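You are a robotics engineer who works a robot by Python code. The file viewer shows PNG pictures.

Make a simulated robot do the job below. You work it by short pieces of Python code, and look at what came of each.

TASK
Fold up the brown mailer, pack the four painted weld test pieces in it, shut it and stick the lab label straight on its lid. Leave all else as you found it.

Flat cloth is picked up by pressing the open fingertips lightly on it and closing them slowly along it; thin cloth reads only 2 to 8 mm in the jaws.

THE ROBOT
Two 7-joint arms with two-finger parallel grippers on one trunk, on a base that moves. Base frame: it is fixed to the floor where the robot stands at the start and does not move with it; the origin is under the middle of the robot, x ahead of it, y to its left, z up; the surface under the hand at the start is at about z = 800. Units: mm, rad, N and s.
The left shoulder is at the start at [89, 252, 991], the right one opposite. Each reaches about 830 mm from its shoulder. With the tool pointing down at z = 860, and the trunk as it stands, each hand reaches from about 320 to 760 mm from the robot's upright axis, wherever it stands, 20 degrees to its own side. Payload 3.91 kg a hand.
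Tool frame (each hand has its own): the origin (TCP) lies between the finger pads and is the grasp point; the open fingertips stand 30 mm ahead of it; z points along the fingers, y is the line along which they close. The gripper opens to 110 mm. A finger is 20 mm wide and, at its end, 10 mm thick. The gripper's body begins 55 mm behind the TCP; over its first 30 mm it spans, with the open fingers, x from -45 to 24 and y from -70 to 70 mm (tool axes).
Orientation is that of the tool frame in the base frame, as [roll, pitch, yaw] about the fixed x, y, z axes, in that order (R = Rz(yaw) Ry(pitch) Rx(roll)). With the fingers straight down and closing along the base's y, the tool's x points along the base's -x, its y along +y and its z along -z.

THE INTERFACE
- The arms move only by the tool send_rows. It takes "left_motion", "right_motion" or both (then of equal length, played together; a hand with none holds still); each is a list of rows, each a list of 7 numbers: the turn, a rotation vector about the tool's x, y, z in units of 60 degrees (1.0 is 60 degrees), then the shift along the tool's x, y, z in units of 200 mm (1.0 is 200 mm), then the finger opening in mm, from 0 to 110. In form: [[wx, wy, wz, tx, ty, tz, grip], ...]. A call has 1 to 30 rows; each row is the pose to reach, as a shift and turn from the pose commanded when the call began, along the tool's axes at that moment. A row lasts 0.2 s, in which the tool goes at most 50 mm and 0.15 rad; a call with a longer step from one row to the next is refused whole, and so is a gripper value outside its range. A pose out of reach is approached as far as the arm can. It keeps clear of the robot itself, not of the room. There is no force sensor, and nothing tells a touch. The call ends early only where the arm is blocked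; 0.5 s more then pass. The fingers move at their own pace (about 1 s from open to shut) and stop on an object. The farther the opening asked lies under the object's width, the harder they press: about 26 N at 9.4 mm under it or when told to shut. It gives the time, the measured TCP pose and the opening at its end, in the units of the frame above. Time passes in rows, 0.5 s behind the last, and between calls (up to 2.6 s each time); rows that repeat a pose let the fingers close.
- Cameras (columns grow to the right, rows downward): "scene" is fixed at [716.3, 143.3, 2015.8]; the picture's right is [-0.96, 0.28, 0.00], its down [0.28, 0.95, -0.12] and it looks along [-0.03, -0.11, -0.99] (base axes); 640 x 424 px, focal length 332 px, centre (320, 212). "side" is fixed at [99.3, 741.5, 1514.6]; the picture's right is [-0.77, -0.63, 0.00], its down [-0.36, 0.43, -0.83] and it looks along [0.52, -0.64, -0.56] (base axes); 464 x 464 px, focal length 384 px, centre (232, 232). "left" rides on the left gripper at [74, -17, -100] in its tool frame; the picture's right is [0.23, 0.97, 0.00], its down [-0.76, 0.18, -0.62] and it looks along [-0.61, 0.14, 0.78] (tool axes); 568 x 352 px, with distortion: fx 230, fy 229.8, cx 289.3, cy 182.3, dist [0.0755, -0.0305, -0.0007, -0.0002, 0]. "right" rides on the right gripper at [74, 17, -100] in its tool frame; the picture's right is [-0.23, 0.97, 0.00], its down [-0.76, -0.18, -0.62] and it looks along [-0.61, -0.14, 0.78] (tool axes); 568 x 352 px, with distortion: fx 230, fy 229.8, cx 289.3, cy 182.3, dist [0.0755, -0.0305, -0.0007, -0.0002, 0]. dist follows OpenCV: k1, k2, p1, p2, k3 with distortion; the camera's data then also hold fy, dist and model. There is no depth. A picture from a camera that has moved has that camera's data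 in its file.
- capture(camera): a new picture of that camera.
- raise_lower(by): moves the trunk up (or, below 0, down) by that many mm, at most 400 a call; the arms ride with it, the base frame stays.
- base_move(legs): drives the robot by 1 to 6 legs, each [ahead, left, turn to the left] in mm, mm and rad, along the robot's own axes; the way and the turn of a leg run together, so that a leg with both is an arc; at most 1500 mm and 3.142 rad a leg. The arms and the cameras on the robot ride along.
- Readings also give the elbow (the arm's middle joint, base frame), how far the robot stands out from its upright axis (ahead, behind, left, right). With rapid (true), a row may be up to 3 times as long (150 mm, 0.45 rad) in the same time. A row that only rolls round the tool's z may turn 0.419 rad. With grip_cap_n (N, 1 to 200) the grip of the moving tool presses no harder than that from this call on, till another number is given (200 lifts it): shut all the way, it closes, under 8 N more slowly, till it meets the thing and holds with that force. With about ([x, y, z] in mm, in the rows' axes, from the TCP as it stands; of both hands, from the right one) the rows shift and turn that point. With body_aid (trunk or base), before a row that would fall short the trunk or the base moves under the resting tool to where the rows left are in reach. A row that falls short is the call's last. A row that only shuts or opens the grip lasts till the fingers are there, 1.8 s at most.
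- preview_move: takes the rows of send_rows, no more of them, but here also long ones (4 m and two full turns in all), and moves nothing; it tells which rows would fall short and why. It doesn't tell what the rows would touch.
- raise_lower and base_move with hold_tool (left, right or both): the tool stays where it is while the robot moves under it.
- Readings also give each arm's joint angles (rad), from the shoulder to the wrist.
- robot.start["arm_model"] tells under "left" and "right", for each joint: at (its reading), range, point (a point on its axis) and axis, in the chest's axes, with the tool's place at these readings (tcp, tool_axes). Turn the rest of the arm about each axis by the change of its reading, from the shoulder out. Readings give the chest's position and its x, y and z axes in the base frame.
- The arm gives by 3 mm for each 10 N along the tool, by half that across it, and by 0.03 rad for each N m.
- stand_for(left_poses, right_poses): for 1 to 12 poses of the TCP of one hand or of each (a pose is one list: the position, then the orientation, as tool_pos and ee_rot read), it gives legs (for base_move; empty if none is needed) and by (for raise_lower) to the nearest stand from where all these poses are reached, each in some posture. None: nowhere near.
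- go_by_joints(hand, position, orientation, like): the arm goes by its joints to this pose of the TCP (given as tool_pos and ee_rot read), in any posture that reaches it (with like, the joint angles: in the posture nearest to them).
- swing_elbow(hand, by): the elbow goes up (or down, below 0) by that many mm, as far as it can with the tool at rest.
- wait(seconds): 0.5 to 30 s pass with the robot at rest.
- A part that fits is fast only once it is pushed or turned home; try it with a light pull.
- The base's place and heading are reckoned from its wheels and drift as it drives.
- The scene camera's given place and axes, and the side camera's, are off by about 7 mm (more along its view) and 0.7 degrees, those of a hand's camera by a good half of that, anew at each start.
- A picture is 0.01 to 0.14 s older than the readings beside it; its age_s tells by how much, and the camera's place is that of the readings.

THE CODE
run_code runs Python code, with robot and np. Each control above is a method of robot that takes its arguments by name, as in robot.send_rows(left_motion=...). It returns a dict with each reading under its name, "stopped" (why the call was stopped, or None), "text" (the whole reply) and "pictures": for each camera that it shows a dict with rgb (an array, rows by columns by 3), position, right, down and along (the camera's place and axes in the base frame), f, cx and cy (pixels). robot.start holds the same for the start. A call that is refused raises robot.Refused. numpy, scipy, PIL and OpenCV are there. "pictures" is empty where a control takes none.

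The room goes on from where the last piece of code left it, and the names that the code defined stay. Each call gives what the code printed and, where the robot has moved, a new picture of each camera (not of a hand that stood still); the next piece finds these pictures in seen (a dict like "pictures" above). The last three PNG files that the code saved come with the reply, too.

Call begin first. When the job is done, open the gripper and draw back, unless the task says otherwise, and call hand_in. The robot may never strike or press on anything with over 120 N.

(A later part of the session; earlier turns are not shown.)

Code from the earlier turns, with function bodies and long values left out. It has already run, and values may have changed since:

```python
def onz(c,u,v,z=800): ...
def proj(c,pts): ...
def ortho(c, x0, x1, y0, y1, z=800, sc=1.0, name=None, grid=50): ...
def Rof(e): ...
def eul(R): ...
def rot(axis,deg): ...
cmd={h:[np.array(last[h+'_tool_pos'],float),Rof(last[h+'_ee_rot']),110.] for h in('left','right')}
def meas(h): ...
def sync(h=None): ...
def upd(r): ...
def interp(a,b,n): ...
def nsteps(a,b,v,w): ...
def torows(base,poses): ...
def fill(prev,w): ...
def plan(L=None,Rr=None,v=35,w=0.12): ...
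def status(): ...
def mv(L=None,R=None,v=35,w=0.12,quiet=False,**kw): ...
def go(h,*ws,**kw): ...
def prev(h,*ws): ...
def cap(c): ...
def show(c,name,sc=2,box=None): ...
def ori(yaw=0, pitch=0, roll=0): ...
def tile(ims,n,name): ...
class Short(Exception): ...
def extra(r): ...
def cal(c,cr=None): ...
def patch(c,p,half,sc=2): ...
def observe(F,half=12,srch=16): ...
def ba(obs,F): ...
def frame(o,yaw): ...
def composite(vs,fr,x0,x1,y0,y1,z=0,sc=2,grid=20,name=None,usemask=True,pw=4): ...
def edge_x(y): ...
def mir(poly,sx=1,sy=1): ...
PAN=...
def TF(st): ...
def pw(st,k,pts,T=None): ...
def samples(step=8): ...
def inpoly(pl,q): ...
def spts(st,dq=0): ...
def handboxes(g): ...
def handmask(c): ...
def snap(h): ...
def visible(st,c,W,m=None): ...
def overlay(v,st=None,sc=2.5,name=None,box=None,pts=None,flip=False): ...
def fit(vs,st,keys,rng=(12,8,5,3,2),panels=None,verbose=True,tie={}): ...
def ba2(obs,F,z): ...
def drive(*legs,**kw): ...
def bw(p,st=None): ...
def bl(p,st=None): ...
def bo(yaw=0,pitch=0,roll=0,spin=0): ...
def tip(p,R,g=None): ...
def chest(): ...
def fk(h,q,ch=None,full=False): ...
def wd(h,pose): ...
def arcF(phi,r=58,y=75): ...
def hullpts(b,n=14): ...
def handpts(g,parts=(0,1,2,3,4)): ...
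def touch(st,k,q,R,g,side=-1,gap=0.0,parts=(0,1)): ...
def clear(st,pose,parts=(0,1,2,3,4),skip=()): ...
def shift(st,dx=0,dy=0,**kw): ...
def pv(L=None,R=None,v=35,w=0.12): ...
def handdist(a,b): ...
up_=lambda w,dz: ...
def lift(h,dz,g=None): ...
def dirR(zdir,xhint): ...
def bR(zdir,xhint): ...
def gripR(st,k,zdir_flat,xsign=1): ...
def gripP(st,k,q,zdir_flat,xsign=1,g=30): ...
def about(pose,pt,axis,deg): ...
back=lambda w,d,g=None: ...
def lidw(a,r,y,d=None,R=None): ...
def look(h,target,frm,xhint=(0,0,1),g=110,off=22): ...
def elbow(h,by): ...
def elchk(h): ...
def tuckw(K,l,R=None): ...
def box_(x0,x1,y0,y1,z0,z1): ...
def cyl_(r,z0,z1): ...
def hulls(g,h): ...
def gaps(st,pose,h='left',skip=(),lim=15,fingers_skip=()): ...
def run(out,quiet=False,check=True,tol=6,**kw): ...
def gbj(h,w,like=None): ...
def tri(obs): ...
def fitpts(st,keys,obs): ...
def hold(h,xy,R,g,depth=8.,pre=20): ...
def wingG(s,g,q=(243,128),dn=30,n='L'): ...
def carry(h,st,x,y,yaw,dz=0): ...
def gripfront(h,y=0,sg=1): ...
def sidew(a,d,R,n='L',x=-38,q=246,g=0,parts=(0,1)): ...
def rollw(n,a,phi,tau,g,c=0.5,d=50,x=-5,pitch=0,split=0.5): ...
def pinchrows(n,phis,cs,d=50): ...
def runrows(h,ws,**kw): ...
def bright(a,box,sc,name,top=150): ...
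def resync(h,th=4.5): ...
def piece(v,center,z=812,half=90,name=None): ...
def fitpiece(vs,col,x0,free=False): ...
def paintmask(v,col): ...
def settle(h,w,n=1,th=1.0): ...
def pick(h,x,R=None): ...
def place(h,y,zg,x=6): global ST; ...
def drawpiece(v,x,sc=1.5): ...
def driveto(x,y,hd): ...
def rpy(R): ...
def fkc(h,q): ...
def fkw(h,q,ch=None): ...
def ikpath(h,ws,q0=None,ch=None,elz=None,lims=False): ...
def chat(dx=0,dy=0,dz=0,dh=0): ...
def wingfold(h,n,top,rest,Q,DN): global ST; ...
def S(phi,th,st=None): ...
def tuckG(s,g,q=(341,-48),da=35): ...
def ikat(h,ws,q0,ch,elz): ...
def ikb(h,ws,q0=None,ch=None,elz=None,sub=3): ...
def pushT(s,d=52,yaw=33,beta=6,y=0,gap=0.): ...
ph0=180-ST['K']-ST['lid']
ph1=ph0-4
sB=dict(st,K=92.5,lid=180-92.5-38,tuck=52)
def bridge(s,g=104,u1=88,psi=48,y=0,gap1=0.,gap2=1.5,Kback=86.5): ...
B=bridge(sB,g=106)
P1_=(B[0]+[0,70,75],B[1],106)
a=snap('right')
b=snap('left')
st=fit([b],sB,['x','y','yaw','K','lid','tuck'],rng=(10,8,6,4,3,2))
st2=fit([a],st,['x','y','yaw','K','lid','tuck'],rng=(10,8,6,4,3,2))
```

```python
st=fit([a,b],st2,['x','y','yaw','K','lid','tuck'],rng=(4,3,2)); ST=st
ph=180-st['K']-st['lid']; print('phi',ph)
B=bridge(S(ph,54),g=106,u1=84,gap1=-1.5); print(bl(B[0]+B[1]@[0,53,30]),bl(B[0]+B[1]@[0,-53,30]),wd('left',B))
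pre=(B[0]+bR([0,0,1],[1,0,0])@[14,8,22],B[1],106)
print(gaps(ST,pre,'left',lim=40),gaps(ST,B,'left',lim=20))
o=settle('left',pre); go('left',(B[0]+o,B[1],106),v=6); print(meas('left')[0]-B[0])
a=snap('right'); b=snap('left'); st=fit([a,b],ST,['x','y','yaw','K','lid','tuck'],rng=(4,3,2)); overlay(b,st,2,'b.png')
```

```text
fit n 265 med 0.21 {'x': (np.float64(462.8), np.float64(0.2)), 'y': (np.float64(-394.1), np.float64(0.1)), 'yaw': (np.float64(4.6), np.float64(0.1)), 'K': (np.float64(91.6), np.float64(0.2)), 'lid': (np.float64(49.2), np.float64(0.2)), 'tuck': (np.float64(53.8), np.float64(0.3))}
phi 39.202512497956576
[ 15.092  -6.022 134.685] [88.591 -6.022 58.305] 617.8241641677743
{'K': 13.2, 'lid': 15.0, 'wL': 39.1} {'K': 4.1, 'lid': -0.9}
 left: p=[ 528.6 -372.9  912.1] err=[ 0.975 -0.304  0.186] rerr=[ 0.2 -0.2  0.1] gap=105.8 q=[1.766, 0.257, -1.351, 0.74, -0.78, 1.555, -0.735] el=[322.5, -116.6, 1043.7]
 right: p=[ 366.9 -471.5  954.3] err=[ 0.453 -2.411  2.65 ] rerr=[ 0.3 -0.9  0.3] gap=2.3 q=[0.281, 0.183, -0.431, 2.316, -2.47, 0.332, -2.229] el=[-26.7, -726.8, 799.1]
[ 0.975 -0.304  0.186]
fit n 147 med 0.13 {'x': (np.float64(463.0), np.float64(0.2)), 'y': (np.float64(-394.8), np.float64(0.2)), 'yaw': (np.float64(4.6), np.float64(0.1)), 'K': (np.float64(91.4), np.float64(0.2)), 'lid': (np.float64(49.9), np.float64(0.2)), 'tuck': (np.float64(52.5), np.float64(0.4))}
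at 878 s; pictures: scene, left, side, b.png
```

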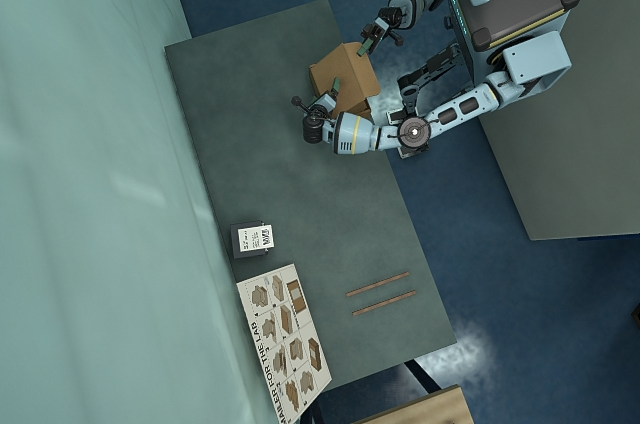

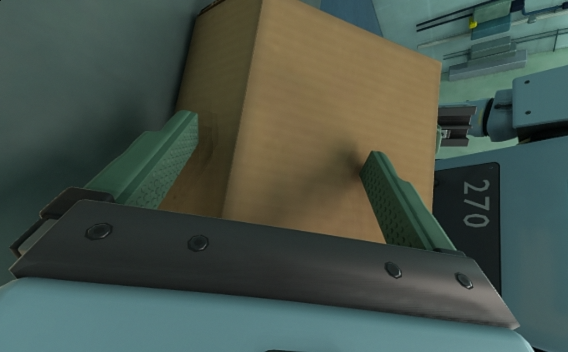

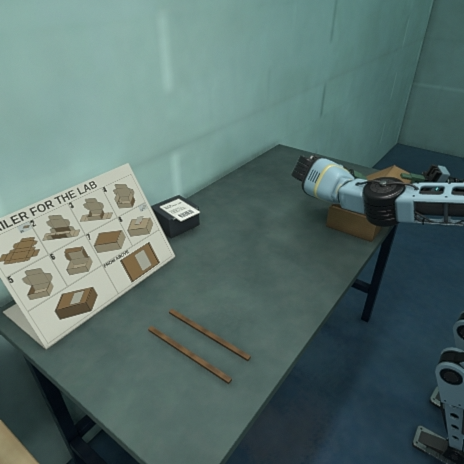

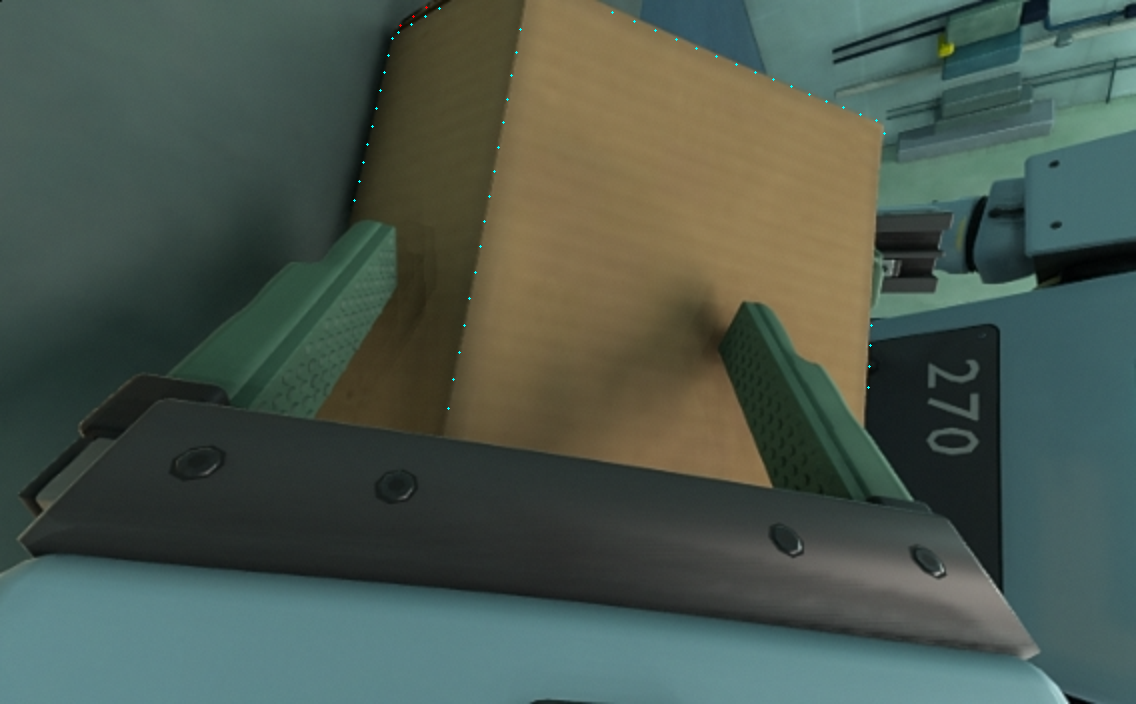

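```python
ST=st; offL=o
for g in (6,12,20,32): go('right',(None,None,g),quiet=True)
go('right',back(cmd['right'],65),v=12,quiet=True); go('right',(None,None,100),quiet=True)
a=snap('right'); b=snap('left'); st=fit([a,b],ST,['x','y','yaw','K','lid','tuck'],rng=(10,8,6,4,3,2)); overlay(a,st,2,'a.png'); status()
```

```text
fit n 215 med 0.23 {'x': (np.float64(462.8), np.float64(0.2)), 'y': (np.float64(-395.4), np.float64(0.2)), 'yaw': (np.float64(5.1), np.float64(0.1)), 'K': (np.float64(90.1), np.float64(0.2)), 'lid': (np.float64(51.2), np.float64(0.2)), 'tuck': (np.float64(57.3), np.float64(0.3))}
 left: p=[ 528.8 -372.9  911.7] err=[ 1.175 -0.304 -0.214] rerr=[ 0.2  0.  -0.1] gap=105.7 q=[1.766, 0.255, -1.351, 0.737, -0.778, 1.557, -0.733] el=[322.5, -116.6, 1043.7]
 right: p=[ 318.2 -510.8  939.4] err=[ 1.049 -1.05  -0.349] rerr=[-0.  -0.   0.3] gap=99.9 q=[0.108, 0.379, -0.396, 2.428, -2.402, 0.199, -2.225] el=[-76.5, -792.0, 826.7]
at 884 s; pictures: scene, right, side, a.png
```

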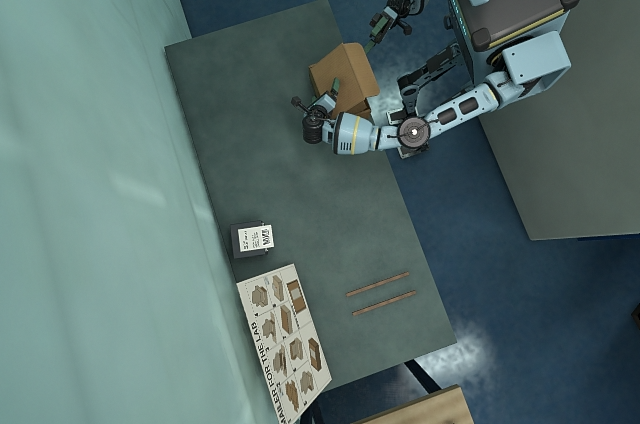

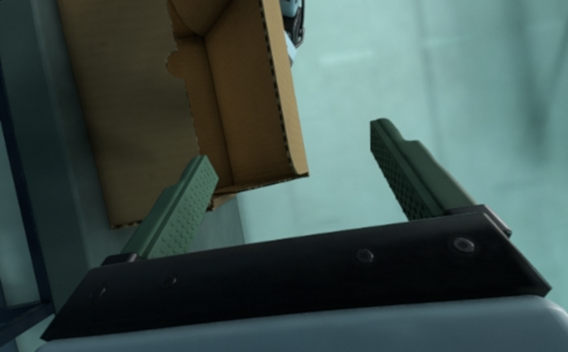

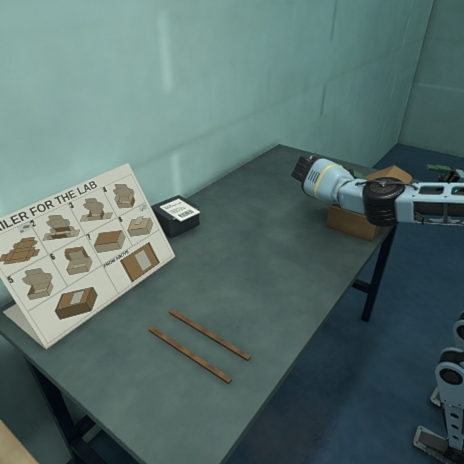

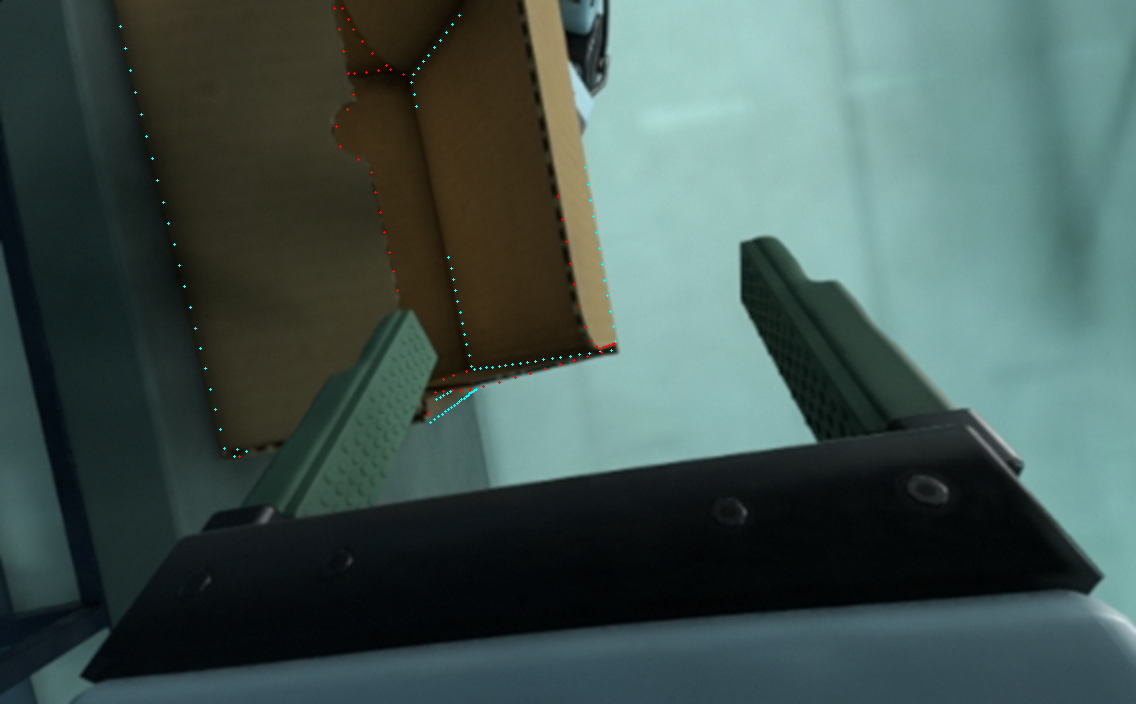

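```python
ST=dict(st,K=90.5,lid=st['K']+st['lid']-90.5)
def Lb(ph,K=None,gap1=-1.0):
    s=S(ph,60) if K is None else S(ph,60,dict(ST,K=K)); B=bridge(s,g=106,u1=84,gap1=gap1); return (B[0]+offL,B[1],106)
def beta_of(ph,th): return float(np.interp(th-ph,[22,70],[32,6]))
def Rt(ph,th,gap=0.,K=None,d=52):
    s=S(ph,th) if K is None else S(ph,th,dict(ST,K=K)); return pushT(s,d=d,beta=beta_of(ph,th),gap=gap)
print(Lb(38.7)[0]-cmd['left'][0])
for ph,th in ((33,57),(33,70),(33,85),(33,104),(23,104)): print(ph,th,gaps(S(ph,th),Rt(ph,th),'right',lim=20),handdist(Lb(ph),Rt(ph,th)),wd('right',Rt(ph,th)))
go('right',(None,None,0),quiet=True)
pre=Rt(33,57,gap=22); mid=back(pre,45); mid=(mid[0]+[0,0,10],mid[1],0)
for a_,b_ in ((cmd['right'],mid),(mid,pre)):
  for w_ in interp(a_,b_,8):
    g_=gaps(S(33,57),w_,'right',lim=12)
    if g_: print(g_)
pv(R=[mid,pre,Rt(33,57),Rt(33,70),Rt(33,85),Rt(33,104),Rt(23,104)])
pv(L=[Lb(33),Lb(23),Lb(15)])
```

```text
[ 0.755 -0.622 -1.136]
33 57 {'tuck': 0.5} 86.5 276.15865162279744
33 70 {'tuck': 0.5} 80.9 277.41517633066053
33 85 {'tuck': 0.5} 73.4 289.6710445591865
33 104 {'tuck': 0.4} 62.0 317.0146735885403
23 104 {'F': 3.8, 'tuck': -0.1} 59.3 329.9954127318893
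18 right hand would fall short: row 2, 3, 4, 5, 6, 7, 8, 9, 10, 11, 12, 13, 14, 15, 16, 17, 18 (row 2: joint 4 at its end (1 is at the shoulder); short by 12.0 mm and 0.087 rad; another posture of the arm reaches the last pose; with body_aid the robot looks for a place from which the rows are in reach)
3 every row is in reach
at 885 s; pictures: scene, right, side
```

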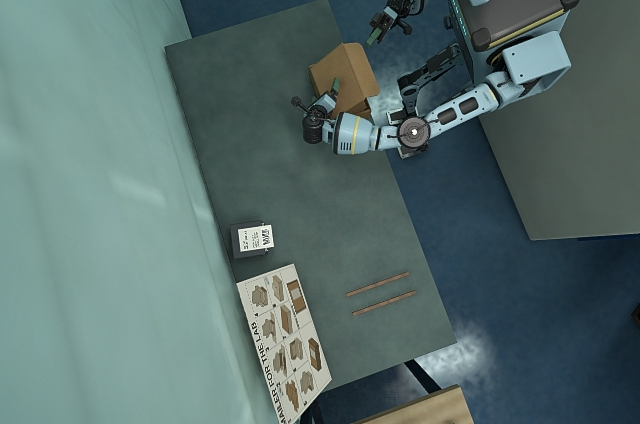

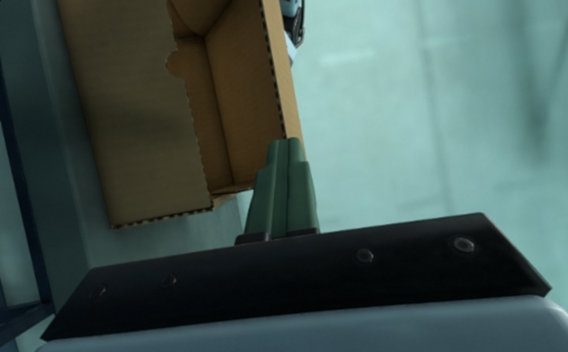

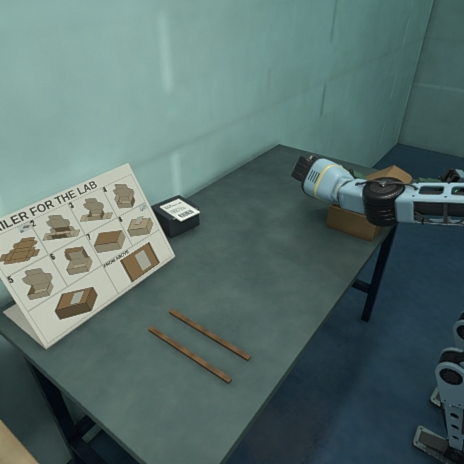

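```python
def beta_of(ph,th): return 6.
for ph,th in ((33,57),(33,70),(33,85),(33,104),(23,104)): print(ph,th,gaps(S(ph,th),Rt(ph,th),'right',lim=20),handdist(Lb(ph),Rt(ph,th)),wd('right',Rt(ph,th)))
pre=Rt(33,57,gap=14); mid=(np.array([cmd['right'][0][0]+5,cmd['right'][0][1]+15,pre[0][2]+3]),pre[1],0)
print(cmd['right'][0],mid[0],pre[0],wd('right',mid),wd('right',pre))
for a_,b_ in ((cmd['right'],mid),(mid,pre)):
  for w_ in interp(a_,b_,8):
    g_=gaps(S(33,57),w_,'right',lim=12)
    if g_: print(g_)
pv(R=[mid,pre,Rt(33,57),Rt(33,70),Rt(33,85),Rt(33,104),Rt(23,104)])
```

```text
33 57 {'tuck': 0.2} 94.5 279.9367421804547
33 70 {'tuck': 0.4} 87.6 289.62327603977207
33 85 {'tuck': 0.5} 77.2 301.6879010556591
33 104 {'tuck': 0.4} 62.0 317.0158294630822
23 104 {'F': 3.8, 'tuck': -0.1} 59.3 329.9966764851079
[ 317.151 -509.75   939.749] [ 322.151 -494.75   968.554] [ 333.902 -415.531  965.554] 224.74011302291018 269.09931452040587
{'tuck': 9.1}
{'tuck': 10.3}
{'tuck': 11.7}
{'tuck': 11.0}
{'tuck': 10.8}
{'tuck': 10.1}
11 right hand would fall short: row 2, 3, 4, 5, 6, 7, 8, 9, 10, 11 (row 2: joint 4 at its end (1 is at the shoulder); short by 10.0 mm and 0.105 rad; another posture of the arm reaches the last pose; with body_aid the robot looks for a place from which the rows are in reach)
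at 885 s; pictures: scene, side
```

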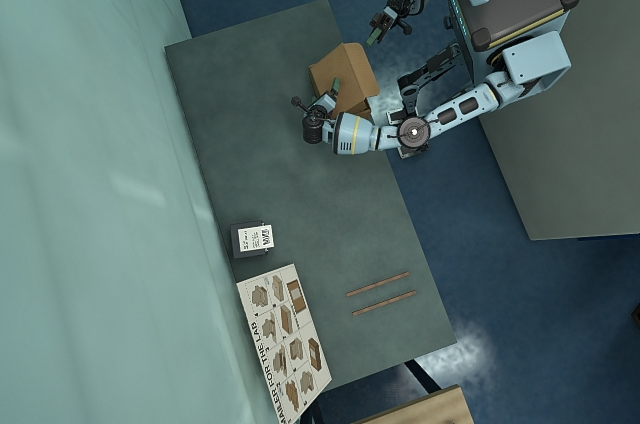

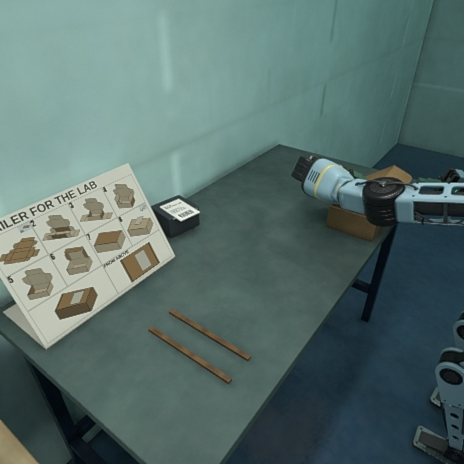

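```python
go('left',*[Lb(p_) for p_ in (37,35.5,34,33,32)],v=5,quiet=True)
a=snap('right'); b=snap('left'); st=fit([a,b],S(32,57),['x','y','yaw','K','lid','tuck'],rng=(8,6,4,3,2)); overlay(a,st,2,'a.png')
print('phi',180-st['K']-st['lid'])
pre=Rt(32,57,gap=10); Rm=interp(cmd['right'],pre,2)[0][1]
mid=(np.array([314,-445,950.]),Rm,0)
print(cmd['right'][0],mid[0],pre[0],wd('right',cmd['right']),wd('right',mid),wd('right',pre))
for a_,b_ in ((cmd['right'],mid),(mid,pre)):
  for w_ in interp(a_,b_,8):
    g_=gaps(st,w_,'right',lim=9)
    if g_: print(g_)
pv(R=[mid,pre,Rt(32,57),Rt(32,70),Rt(32,85),Rt(32,104),Rt(23,104)])
```

```text
fit n 202 med 0.23 {'x': (np.float64(462.1), np.float64(0.2)), 'y': (np.float64(-394.5), np.float64(0.1)), 'yaw': (np.float64(4.9), np.float64(0.1)), 'K': (np.float64(91.2), np.float64(0.2)), 'lid': (np.float64(55.6), np.float64(0.2)), 'tuck': (np.float64(58.9), np.float64(0.4))}
phi 33.211042046631434
[ 317.151 -509.75   939.749] [ 314. -445.  950.] [ 334.329 -415.494  958.805] 279.6502531763968 267.4614018288493 272.6790263997296
{'tuck': 9.0}
{'tuck': 8.7}
{'tuck': 8.5}
{'tuck': 8.4}
{'tuck': 7.9}
{'tuck': 6.4}
{'tuck': 6.8}
{'tuck': 6.8}
9 right hand would fall short: row 3, 4, 5, 6, 7, 8, 9 (row 3: the arm would meet the robot's body; short by 9.0 mm and 0.035 rad; another posture of the arm reaches the last pose; with body_aid the robot looks for a place from which the rows are in reach)
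at 886 s; pictures: scene, left, side, a.png
```

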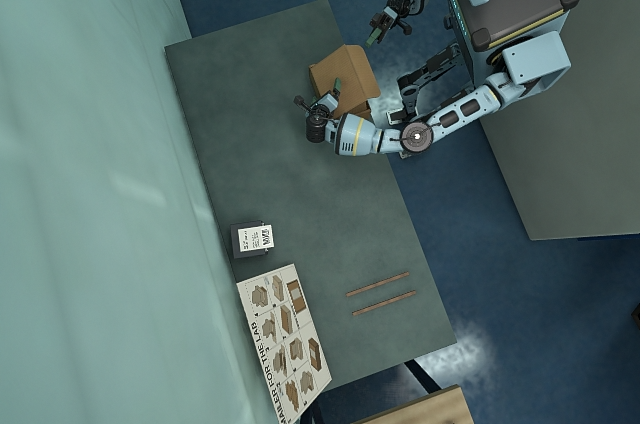

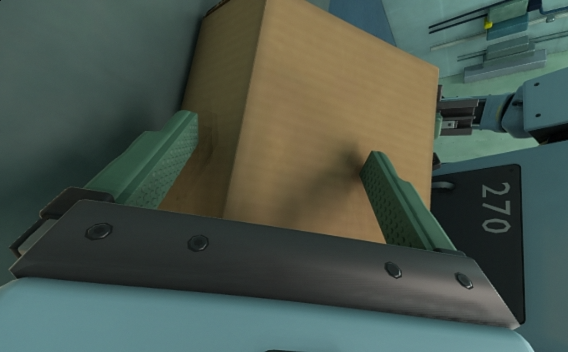

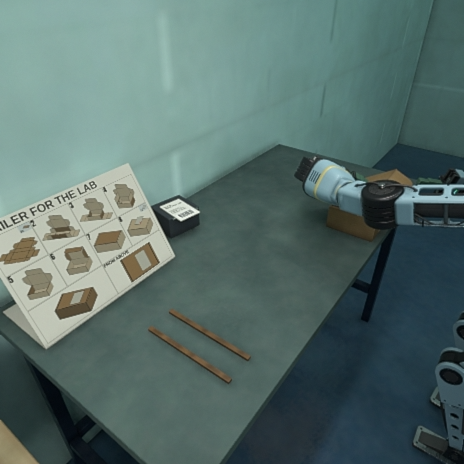

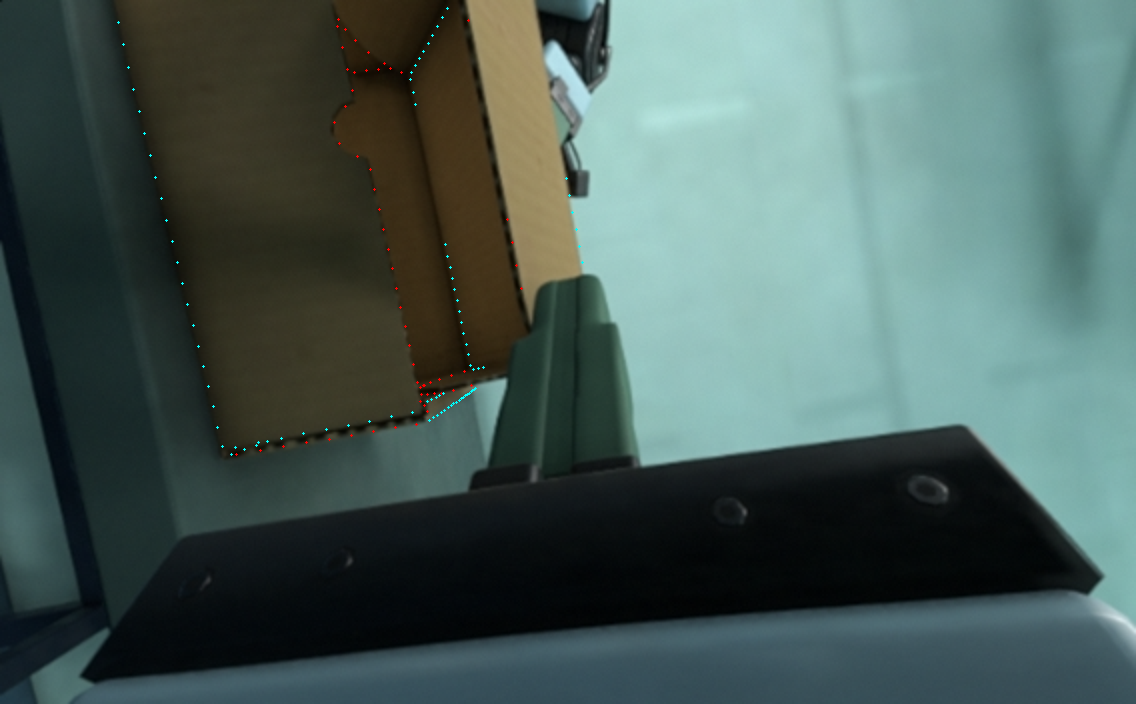

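```python
ST=dict(st)
def Rt(ph,th,gap=0.,K=None,d=52,yaw=None,y=None):
    s=S(ph,th) if K is None else S(ph,th,dict(ST,K=K)); return pushT(s,d=d,beta=6,gap=gap,yaw=YAW if yaw is None else yaw,y=YY if y is None else y)
for YAW,YY in ((45,-10),(55,-10),(65,-10)):
    pre=Rt(33,59,gap=10); Rm=interp(cmd['right'],pre,2)[0][1]
    mid=(np.array([322,-500,955.]),Rm,0); mid2=(np.array([330,-480,962.]),pre[1],0)
    gg=[min(list(gaps(ST,w_,'right',lim=30).values())+[30]) for a_,b_ in ((cmd['right'],mid),(mid,mid2),(mid2,pre)) for w_ in interp(a_,b_,6)]
    print(YAW,YY,[int(wd('right',w_)) for w_ in (mid,mid2,pre,Rt(23,104))],min(gg),gaps(S(23,104),Rt(23,104),'right'))
    pv(R=[mid,mid2,pre,Rt(33,59),Rt(33,70),Rt(33,85),Rt(33,104),Rt(23,104)])
```

```text
45 -10 [254, 251, 273, 332] 6.1 {'F': 3.5, 'tuck': -0.1}
11 right hand would fall short: row 3, 4 (row 3: joint 4 at its end (1 is at the shoulder); short by 10.0 mm and 0.105 rad; another posture of the arm reaches the last pose; with body_aid the robot looks for a place from which the rows are in reach)
55 -10 [260, 269, 290, 348] 7.0 {'F': 3.1, 'lid': 13.3, 'tuck': -0.5}
13 every row is in reach
65 -10 [266, 293, 314, 371] 5.0 {'F': -1.5, 'lid': 5.2, 'tuck': -1.6, 'eFR': 4.6, 'wR': 7.4, 'sR': 5.3, 'rR': 5.0, 'iR': 5.0}
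13 every row is in reach
at 886 s; pictures: scene, side
```

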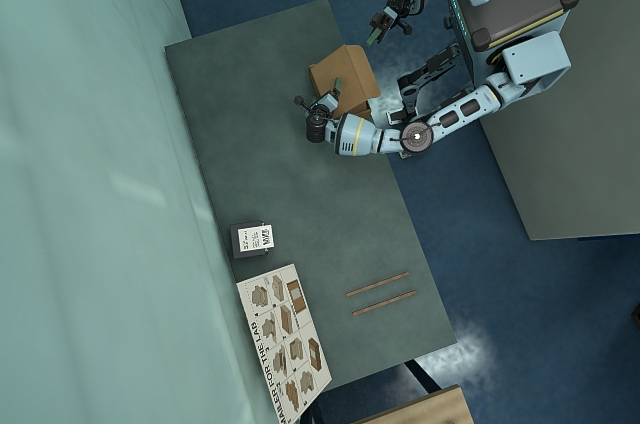

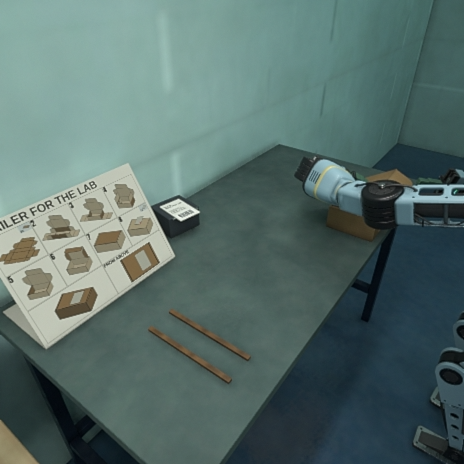

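```python
YAW,YY=55,-8
pre=Rt(33,59,gap=10); Rm=interp(cmd['right'],pre,2)[0][1]
mid=(np.array([322,-500,955.]),Rm,0); mid2=(np.array([330,-480,963.]),pre[1],0)
go('right',mid,mid2,v=15,w=0.08,quiet=True); offR=settle('right',pre); print(offR)
def Ro(*a,**k):
    w=Rt(*a,**k); return (w[0]+offR,w[1],0)
go('right',*[Ro(33,th,yaw=np.interp(th,[59,100],[55,50])) for th in np.linspace(59,85,10)],v=4,w=0.05)
a=snap('right'); b=snap('left'); st=fit([a,b],S(33,85),['x','y','yaw','K','lid','tuck'],rng=(10,8,6,4,3,2)); overlay(a,st,2,'a.png'); overlay(b,st,2,'b.png'); print('phi',180-st['K']-st['lid'])
```

```text
[-0.395  1.622 -0.397]
 left: p=[ 524.9 -373.2  907.9] err=[0.839 0.402 0.956] rerr=[0.  0.3 0.1] gap=105.7 q=[1.773, 0.312, -1.401, 0.853, -0.757, 1.459, -0.74] el=[321.2, -95.2, 1043.2]
 right: p=[ 358.9 -428.7  933.2] err=[ 0.258 -1.01   0.608] rerr=[-0.   0.   0.3] gap=0.1 q=[0.473, 0.22, -0.466, 2.311, -2.382, 0.801, -1.859] el=[34.3, -736.2, 801.6]
fit n 162 med 0.26 {'x': (np.float64(461.2), np.float64(0.2)), 'y': (np.float64(-397.4), np.float64(0.3)), 'yaw': (np.float64(5.3), np.float64(0.1)), 'K': (np.float64(91.0), np.float64(0.2)), 'lid': (np.float64(57.5), np.float64(0.2)), 'tuck': (np.float64(79.3), np.float64(0.7))}
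phi 31.49169589906674
at 893 s; pictures: scene, right, side, a.png, b.png
```

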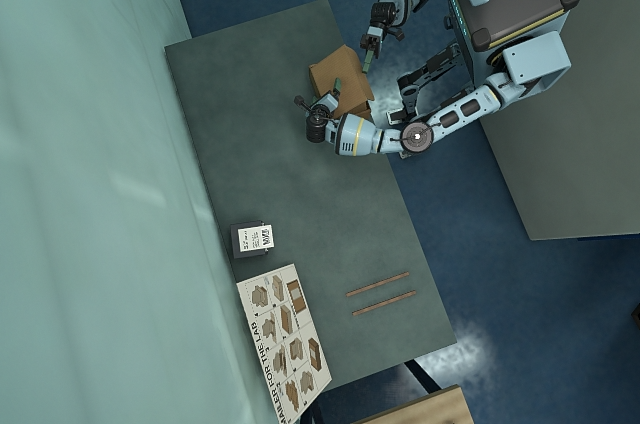

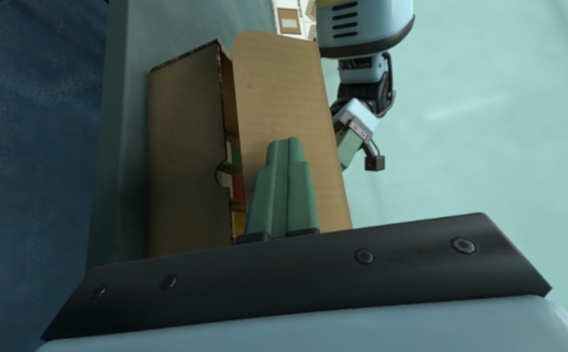

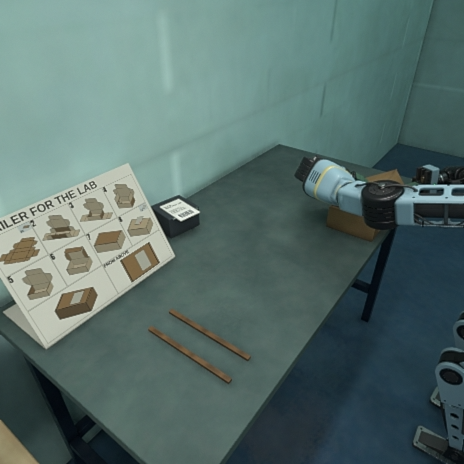

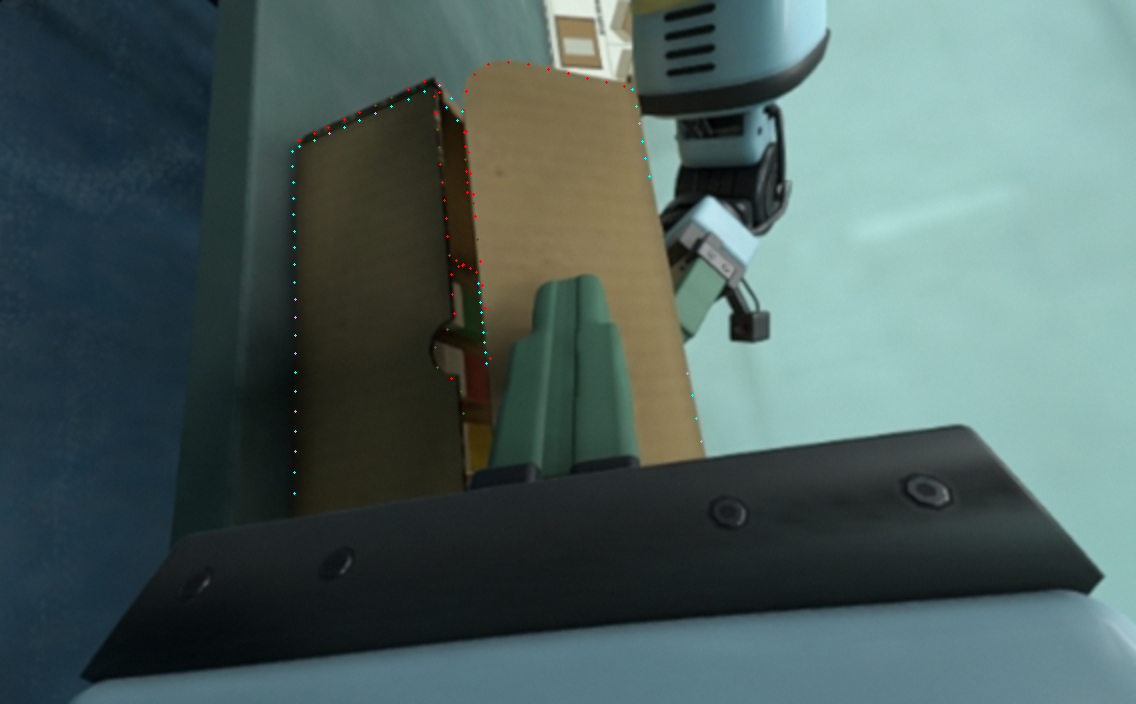

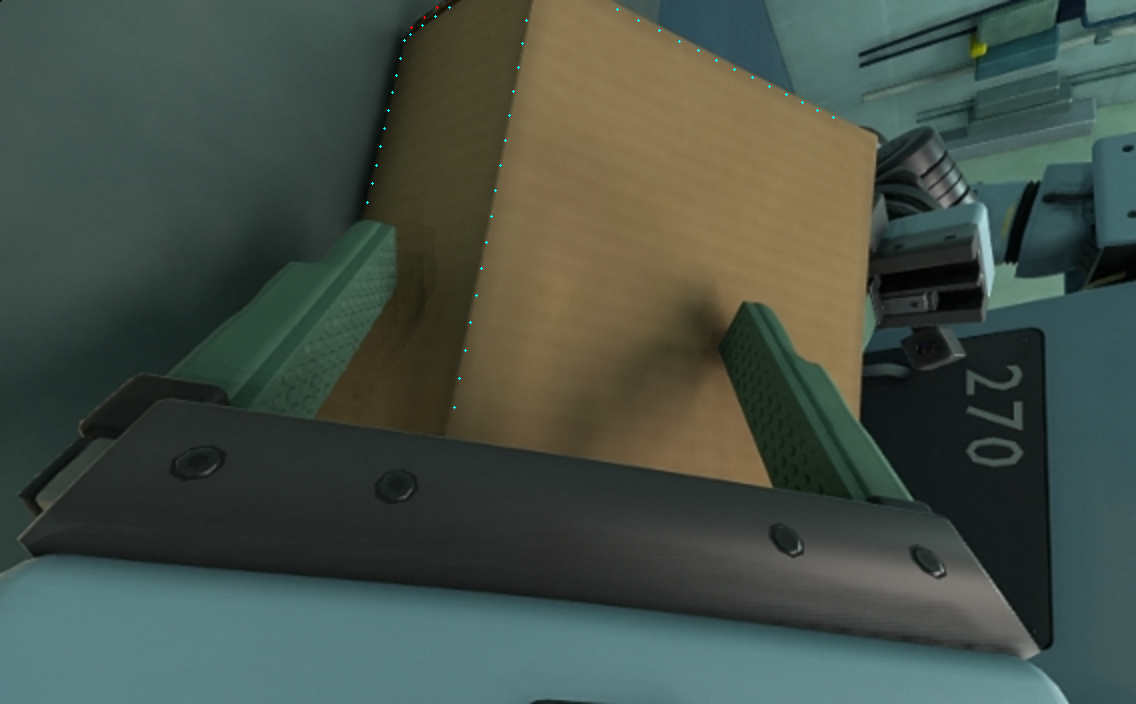

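```python
def chk(s0,keys=('x','y','yaw','K','lid','tuck'),rng=(10,8,6,4,3,2),sc=2):
    a=snap('right'); b=snap('left'); st=fit([a,b],s0,list(keys),rng=rng); overlay(a,st,sc,'a.png')
    o=np.array([st['x'],st['y'],st['z']]); L_=lambda p:((p-o)@rot('z',st['yaw'])).round(1)
    print('phi',round(180-st['K']-st['lid'],1),'tip',L_(pw(st,'tuck',[374,0,-1.5])),'walltop',L_(pw(st,'F',[-154.5,0,1.5])),gaps(st,(*meas('right')[:2],0),'right'),gaps(st,(*meas('left')[:2],106),'left'))
    return st
print(np.round(PAN['F'][3],1).tolist())
st=chk(st,rng=(3,2))
go('right',*[Ro(33,th,yaw=np.interp(th,[59,100],[55,50])) for th in np.linspace(88,100,5)],v=4,w=0.05)
st=chk(dict(st,tuck=94))
```

```text
[[-77.5, -115.0], [-77.5, 115.0], [-154.5, 115.0], [-154.5, 11.0], [-147.0, 8.0], [-143.5, 0.0], [-147.0, -8.0], [-154.5, -11.0], [-154.5, -115.0]]
fit n 163 med 0.25 {'x': (np.float64(461.4), np.float64(0.1)), 'y': (np.float64(-397.0), np.float64(0.3)), 'yaw': (np.float64(5.2), np.float64(0.1)), 'K': (np.float64(91.1), np.float64(0.2)), 'lid': (np.float64(57.4), np.float64(0.2)), 'tuck': (np.float64(79.6), np.float64(0.7))}
phi 31.5 tip [-99.1  -0.  102.7] walltop [-75.3  -0.   77. ] {'tuck': -2.9} {'K': 5.9, 'lid': 1.5}
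 left: p=[ 524.8 -373.2  907.7] err=[0.739 0.402 0.756] rerr=[0.  0.3 0.1] gap=105.7 q=[1.773, 0.312, -1.401, 0.853, -0.757, 1.459, -0.74] el=[321.2, -95.2, 1043.2]
 right: p=[ 369.7 -426.2  925. ] err=[ 0.299 -0.257 -0.301] rerr=[0.4 0.  0.2] gap=0.1 q=[0.469, 0.202, -0.469, 2.274, -2.409, 0.768, -1.871] el=[33.1, -730.1, 799.6]
fit n 160 med 0.24 {'x': (np.float64(461.8), np.float64(0.1)), 'y': (np.float64(-396.8), np.float64(0.2)), 'yaw': (np.float64(4.9), np.float64(0.1)), 'K': (np.float64(91.2), np.float64(0.2)), 'lid': (np.float64(56.5), np.float64(0.2)), 'tuck': (np.float64(93.2), np.float64(0.6))}
phi 32.3 tip [-85.5  -0.   94.9] walltop [-75.3   0.   77. ] {'tuck': -4.3} {'K': 5.4, 'lid': 0.3}
at 894 s; pictures: scene, right, side, a.png
```

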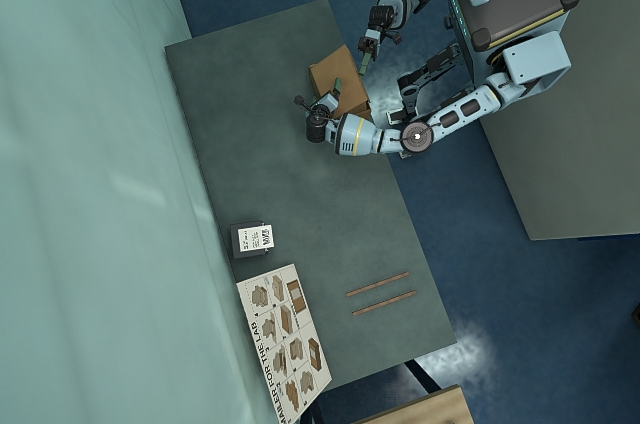

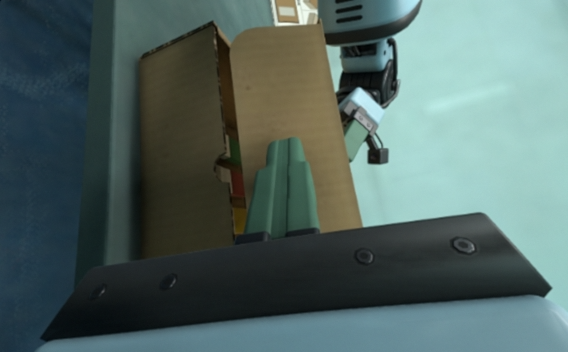

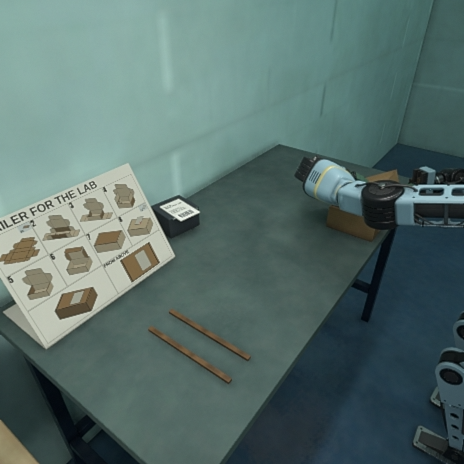

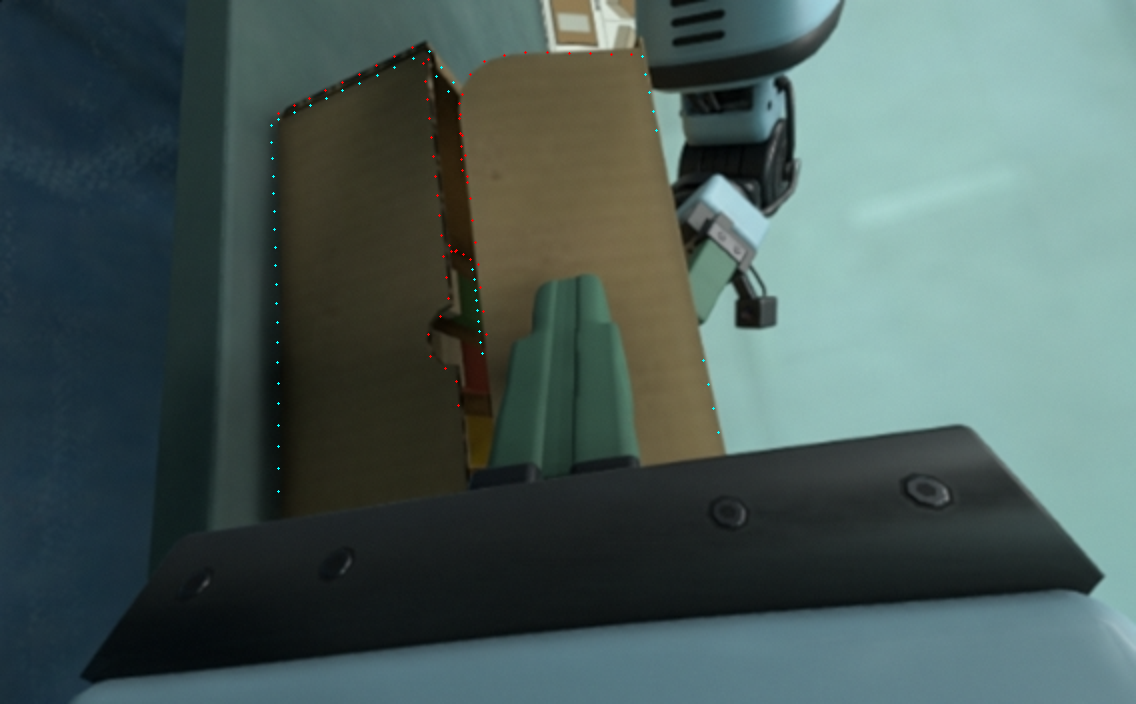

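```python
go('right',*[Ro(33,th,yaw=50) for th in np.linspace(102.5,113,5)],v=4,w=0.05)
st=chk(dict(st,tuck=105),keys=('x','y','yaw','K','F','lid','tuck'),sc=2.5)
```

```text
left: p=[ 524.8 -373.2  908.3] err=[0.739 0.402 1.356] rerr=[0.  0.3 0.2] gap=105.7 q=[1.773, 0.312, -1.401, 0.852, -0.756, 1.461, -0.74] el=[321.2, -95.2, 1043.2]
 right: p=[ 379.8 -426.3  922.3] err=[-0.752 -1.314  0.668] rerr=[0.4 0.  0.2] gap=0.1 q=[0.497, 0.204, -0.471, 2.234, -2.386, 0.752, -1.883] el=[45.1, -734.2, 796.9]
fit n 160 med 0.23 {'x': (np.float64(460.9), np.float64(0.1)), 'y': (np.float64(-396.6), np.float64(0.2)), 'yaw': (np.float64(5.2), np.float64(0.1)), 'K': (np.float64(90.4), np.float64(0.2)), 'F': (np.float64(94.5), np.float64(0.3)), 'lid': (np.float64(56.7), np.float64(0.2)), 'tuck': (np.float64(105.3), np.float64(0.5))}
phi 32.9 tip [-70.7   0.   90.5] walltop [-69.9  -0.   76.6] {'F': 13.1, 'tuck': -4.8} {'K': 5.8, 'lid': 0.1}
at 895 s; pictures: scene, right, side, a.png
```

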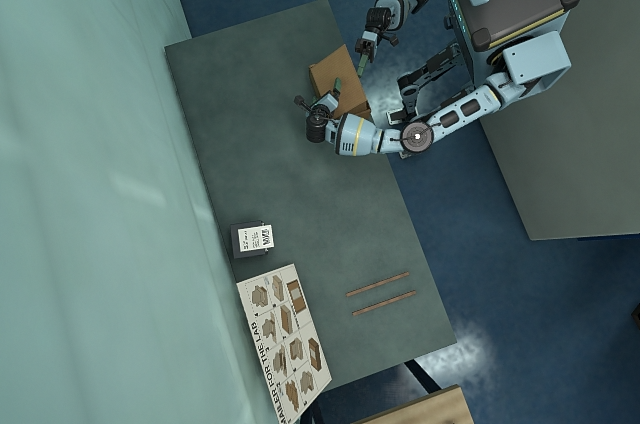

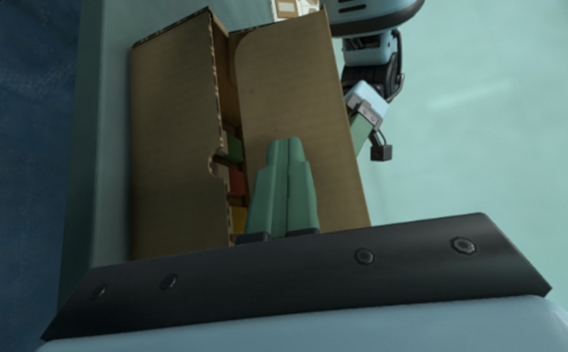

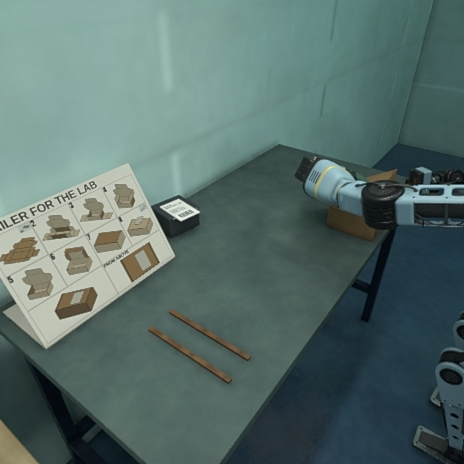

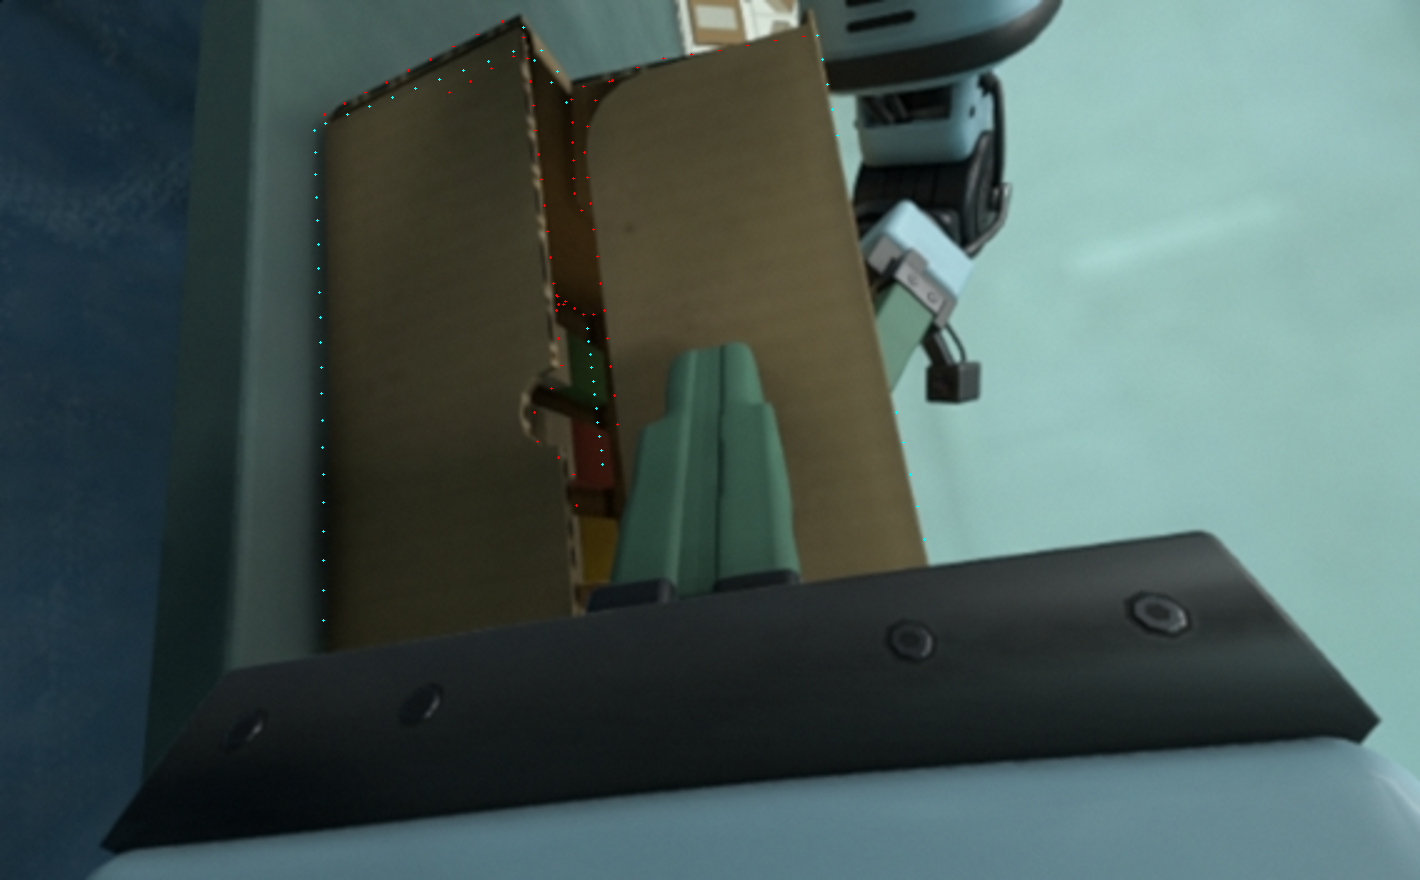

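```python
st=dict(st,F=90.55)
go('right',Ro(33,115,yaw=50),v=3,quiet=True)
def Lb(ph,gap1=-1.0):
    B=bridge(S(ph,60,STb),g=106,u1=84,gap1=gap1); return (B[0]+offL,B[1],106)
STb=dict(ST,K=90.5)
dL=cmd['left'][0]-Lb(32)[0]; print(dL)
def Lc(ph): 
    w=Lb(ph); return (w[0]+dL,w[1],106)
phs=np.linspace(32,26.5,6)
mv(L=[Lc(p_-1) for p_ in phs],R=[Ro(p_,115,yaw=50) for p_ in phs],v=4,w=0.05)
st=chk(dict(st,lid=st['lid']+6.5,tuck=107),sc=2.5)
```

```text
[ 0.642 -0.677  0.   ]
 left: p=[ 520.8 -375.3  904.4] err=[ 0.428 -1.381  2.092] rerr=[-0.1  0.3  0.3] gap=105.8 q=[1.77, 0.349, -1.403, 0.939, -0.787, 1.398, -0.75] el=[318.2, -83.5, 1041.6]
 right: p=[ 377.8 -426.   906.7] err=[-2.045 -0.953  0.68 ] rerr=[0.2 0.  0.3] gap=0.1 q=[0.475, 0.215, -0.473, 2.208, -2.356, 0.712, -1.934] el=[35.8, -735.3, 797.2]
fit n 137 med 0.24 {'x': (np.float64(461.1), np.float64(0.2)), 'y': (np.float64(-396.0), np.float64(0.2)), 'yaw': (np.float64(5.2), np.float64(0.1)), 'K': (np.float64(89.3), np.float64(0.2)), 'lid': (np.float64(64.1), np.float64(0.2)), 'tuck': (np.float64(106.7), np.float64(0.5))}
phi 26.6 tip [-68.   -0.   73.7] walltop [-75.3   0.   77. ] {'F': 9.0, 'tuck': -3.4} {'K': 3.6, 'lid': 0.7}
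at 897 s; pictures: scene, right, left, side, a.png
```

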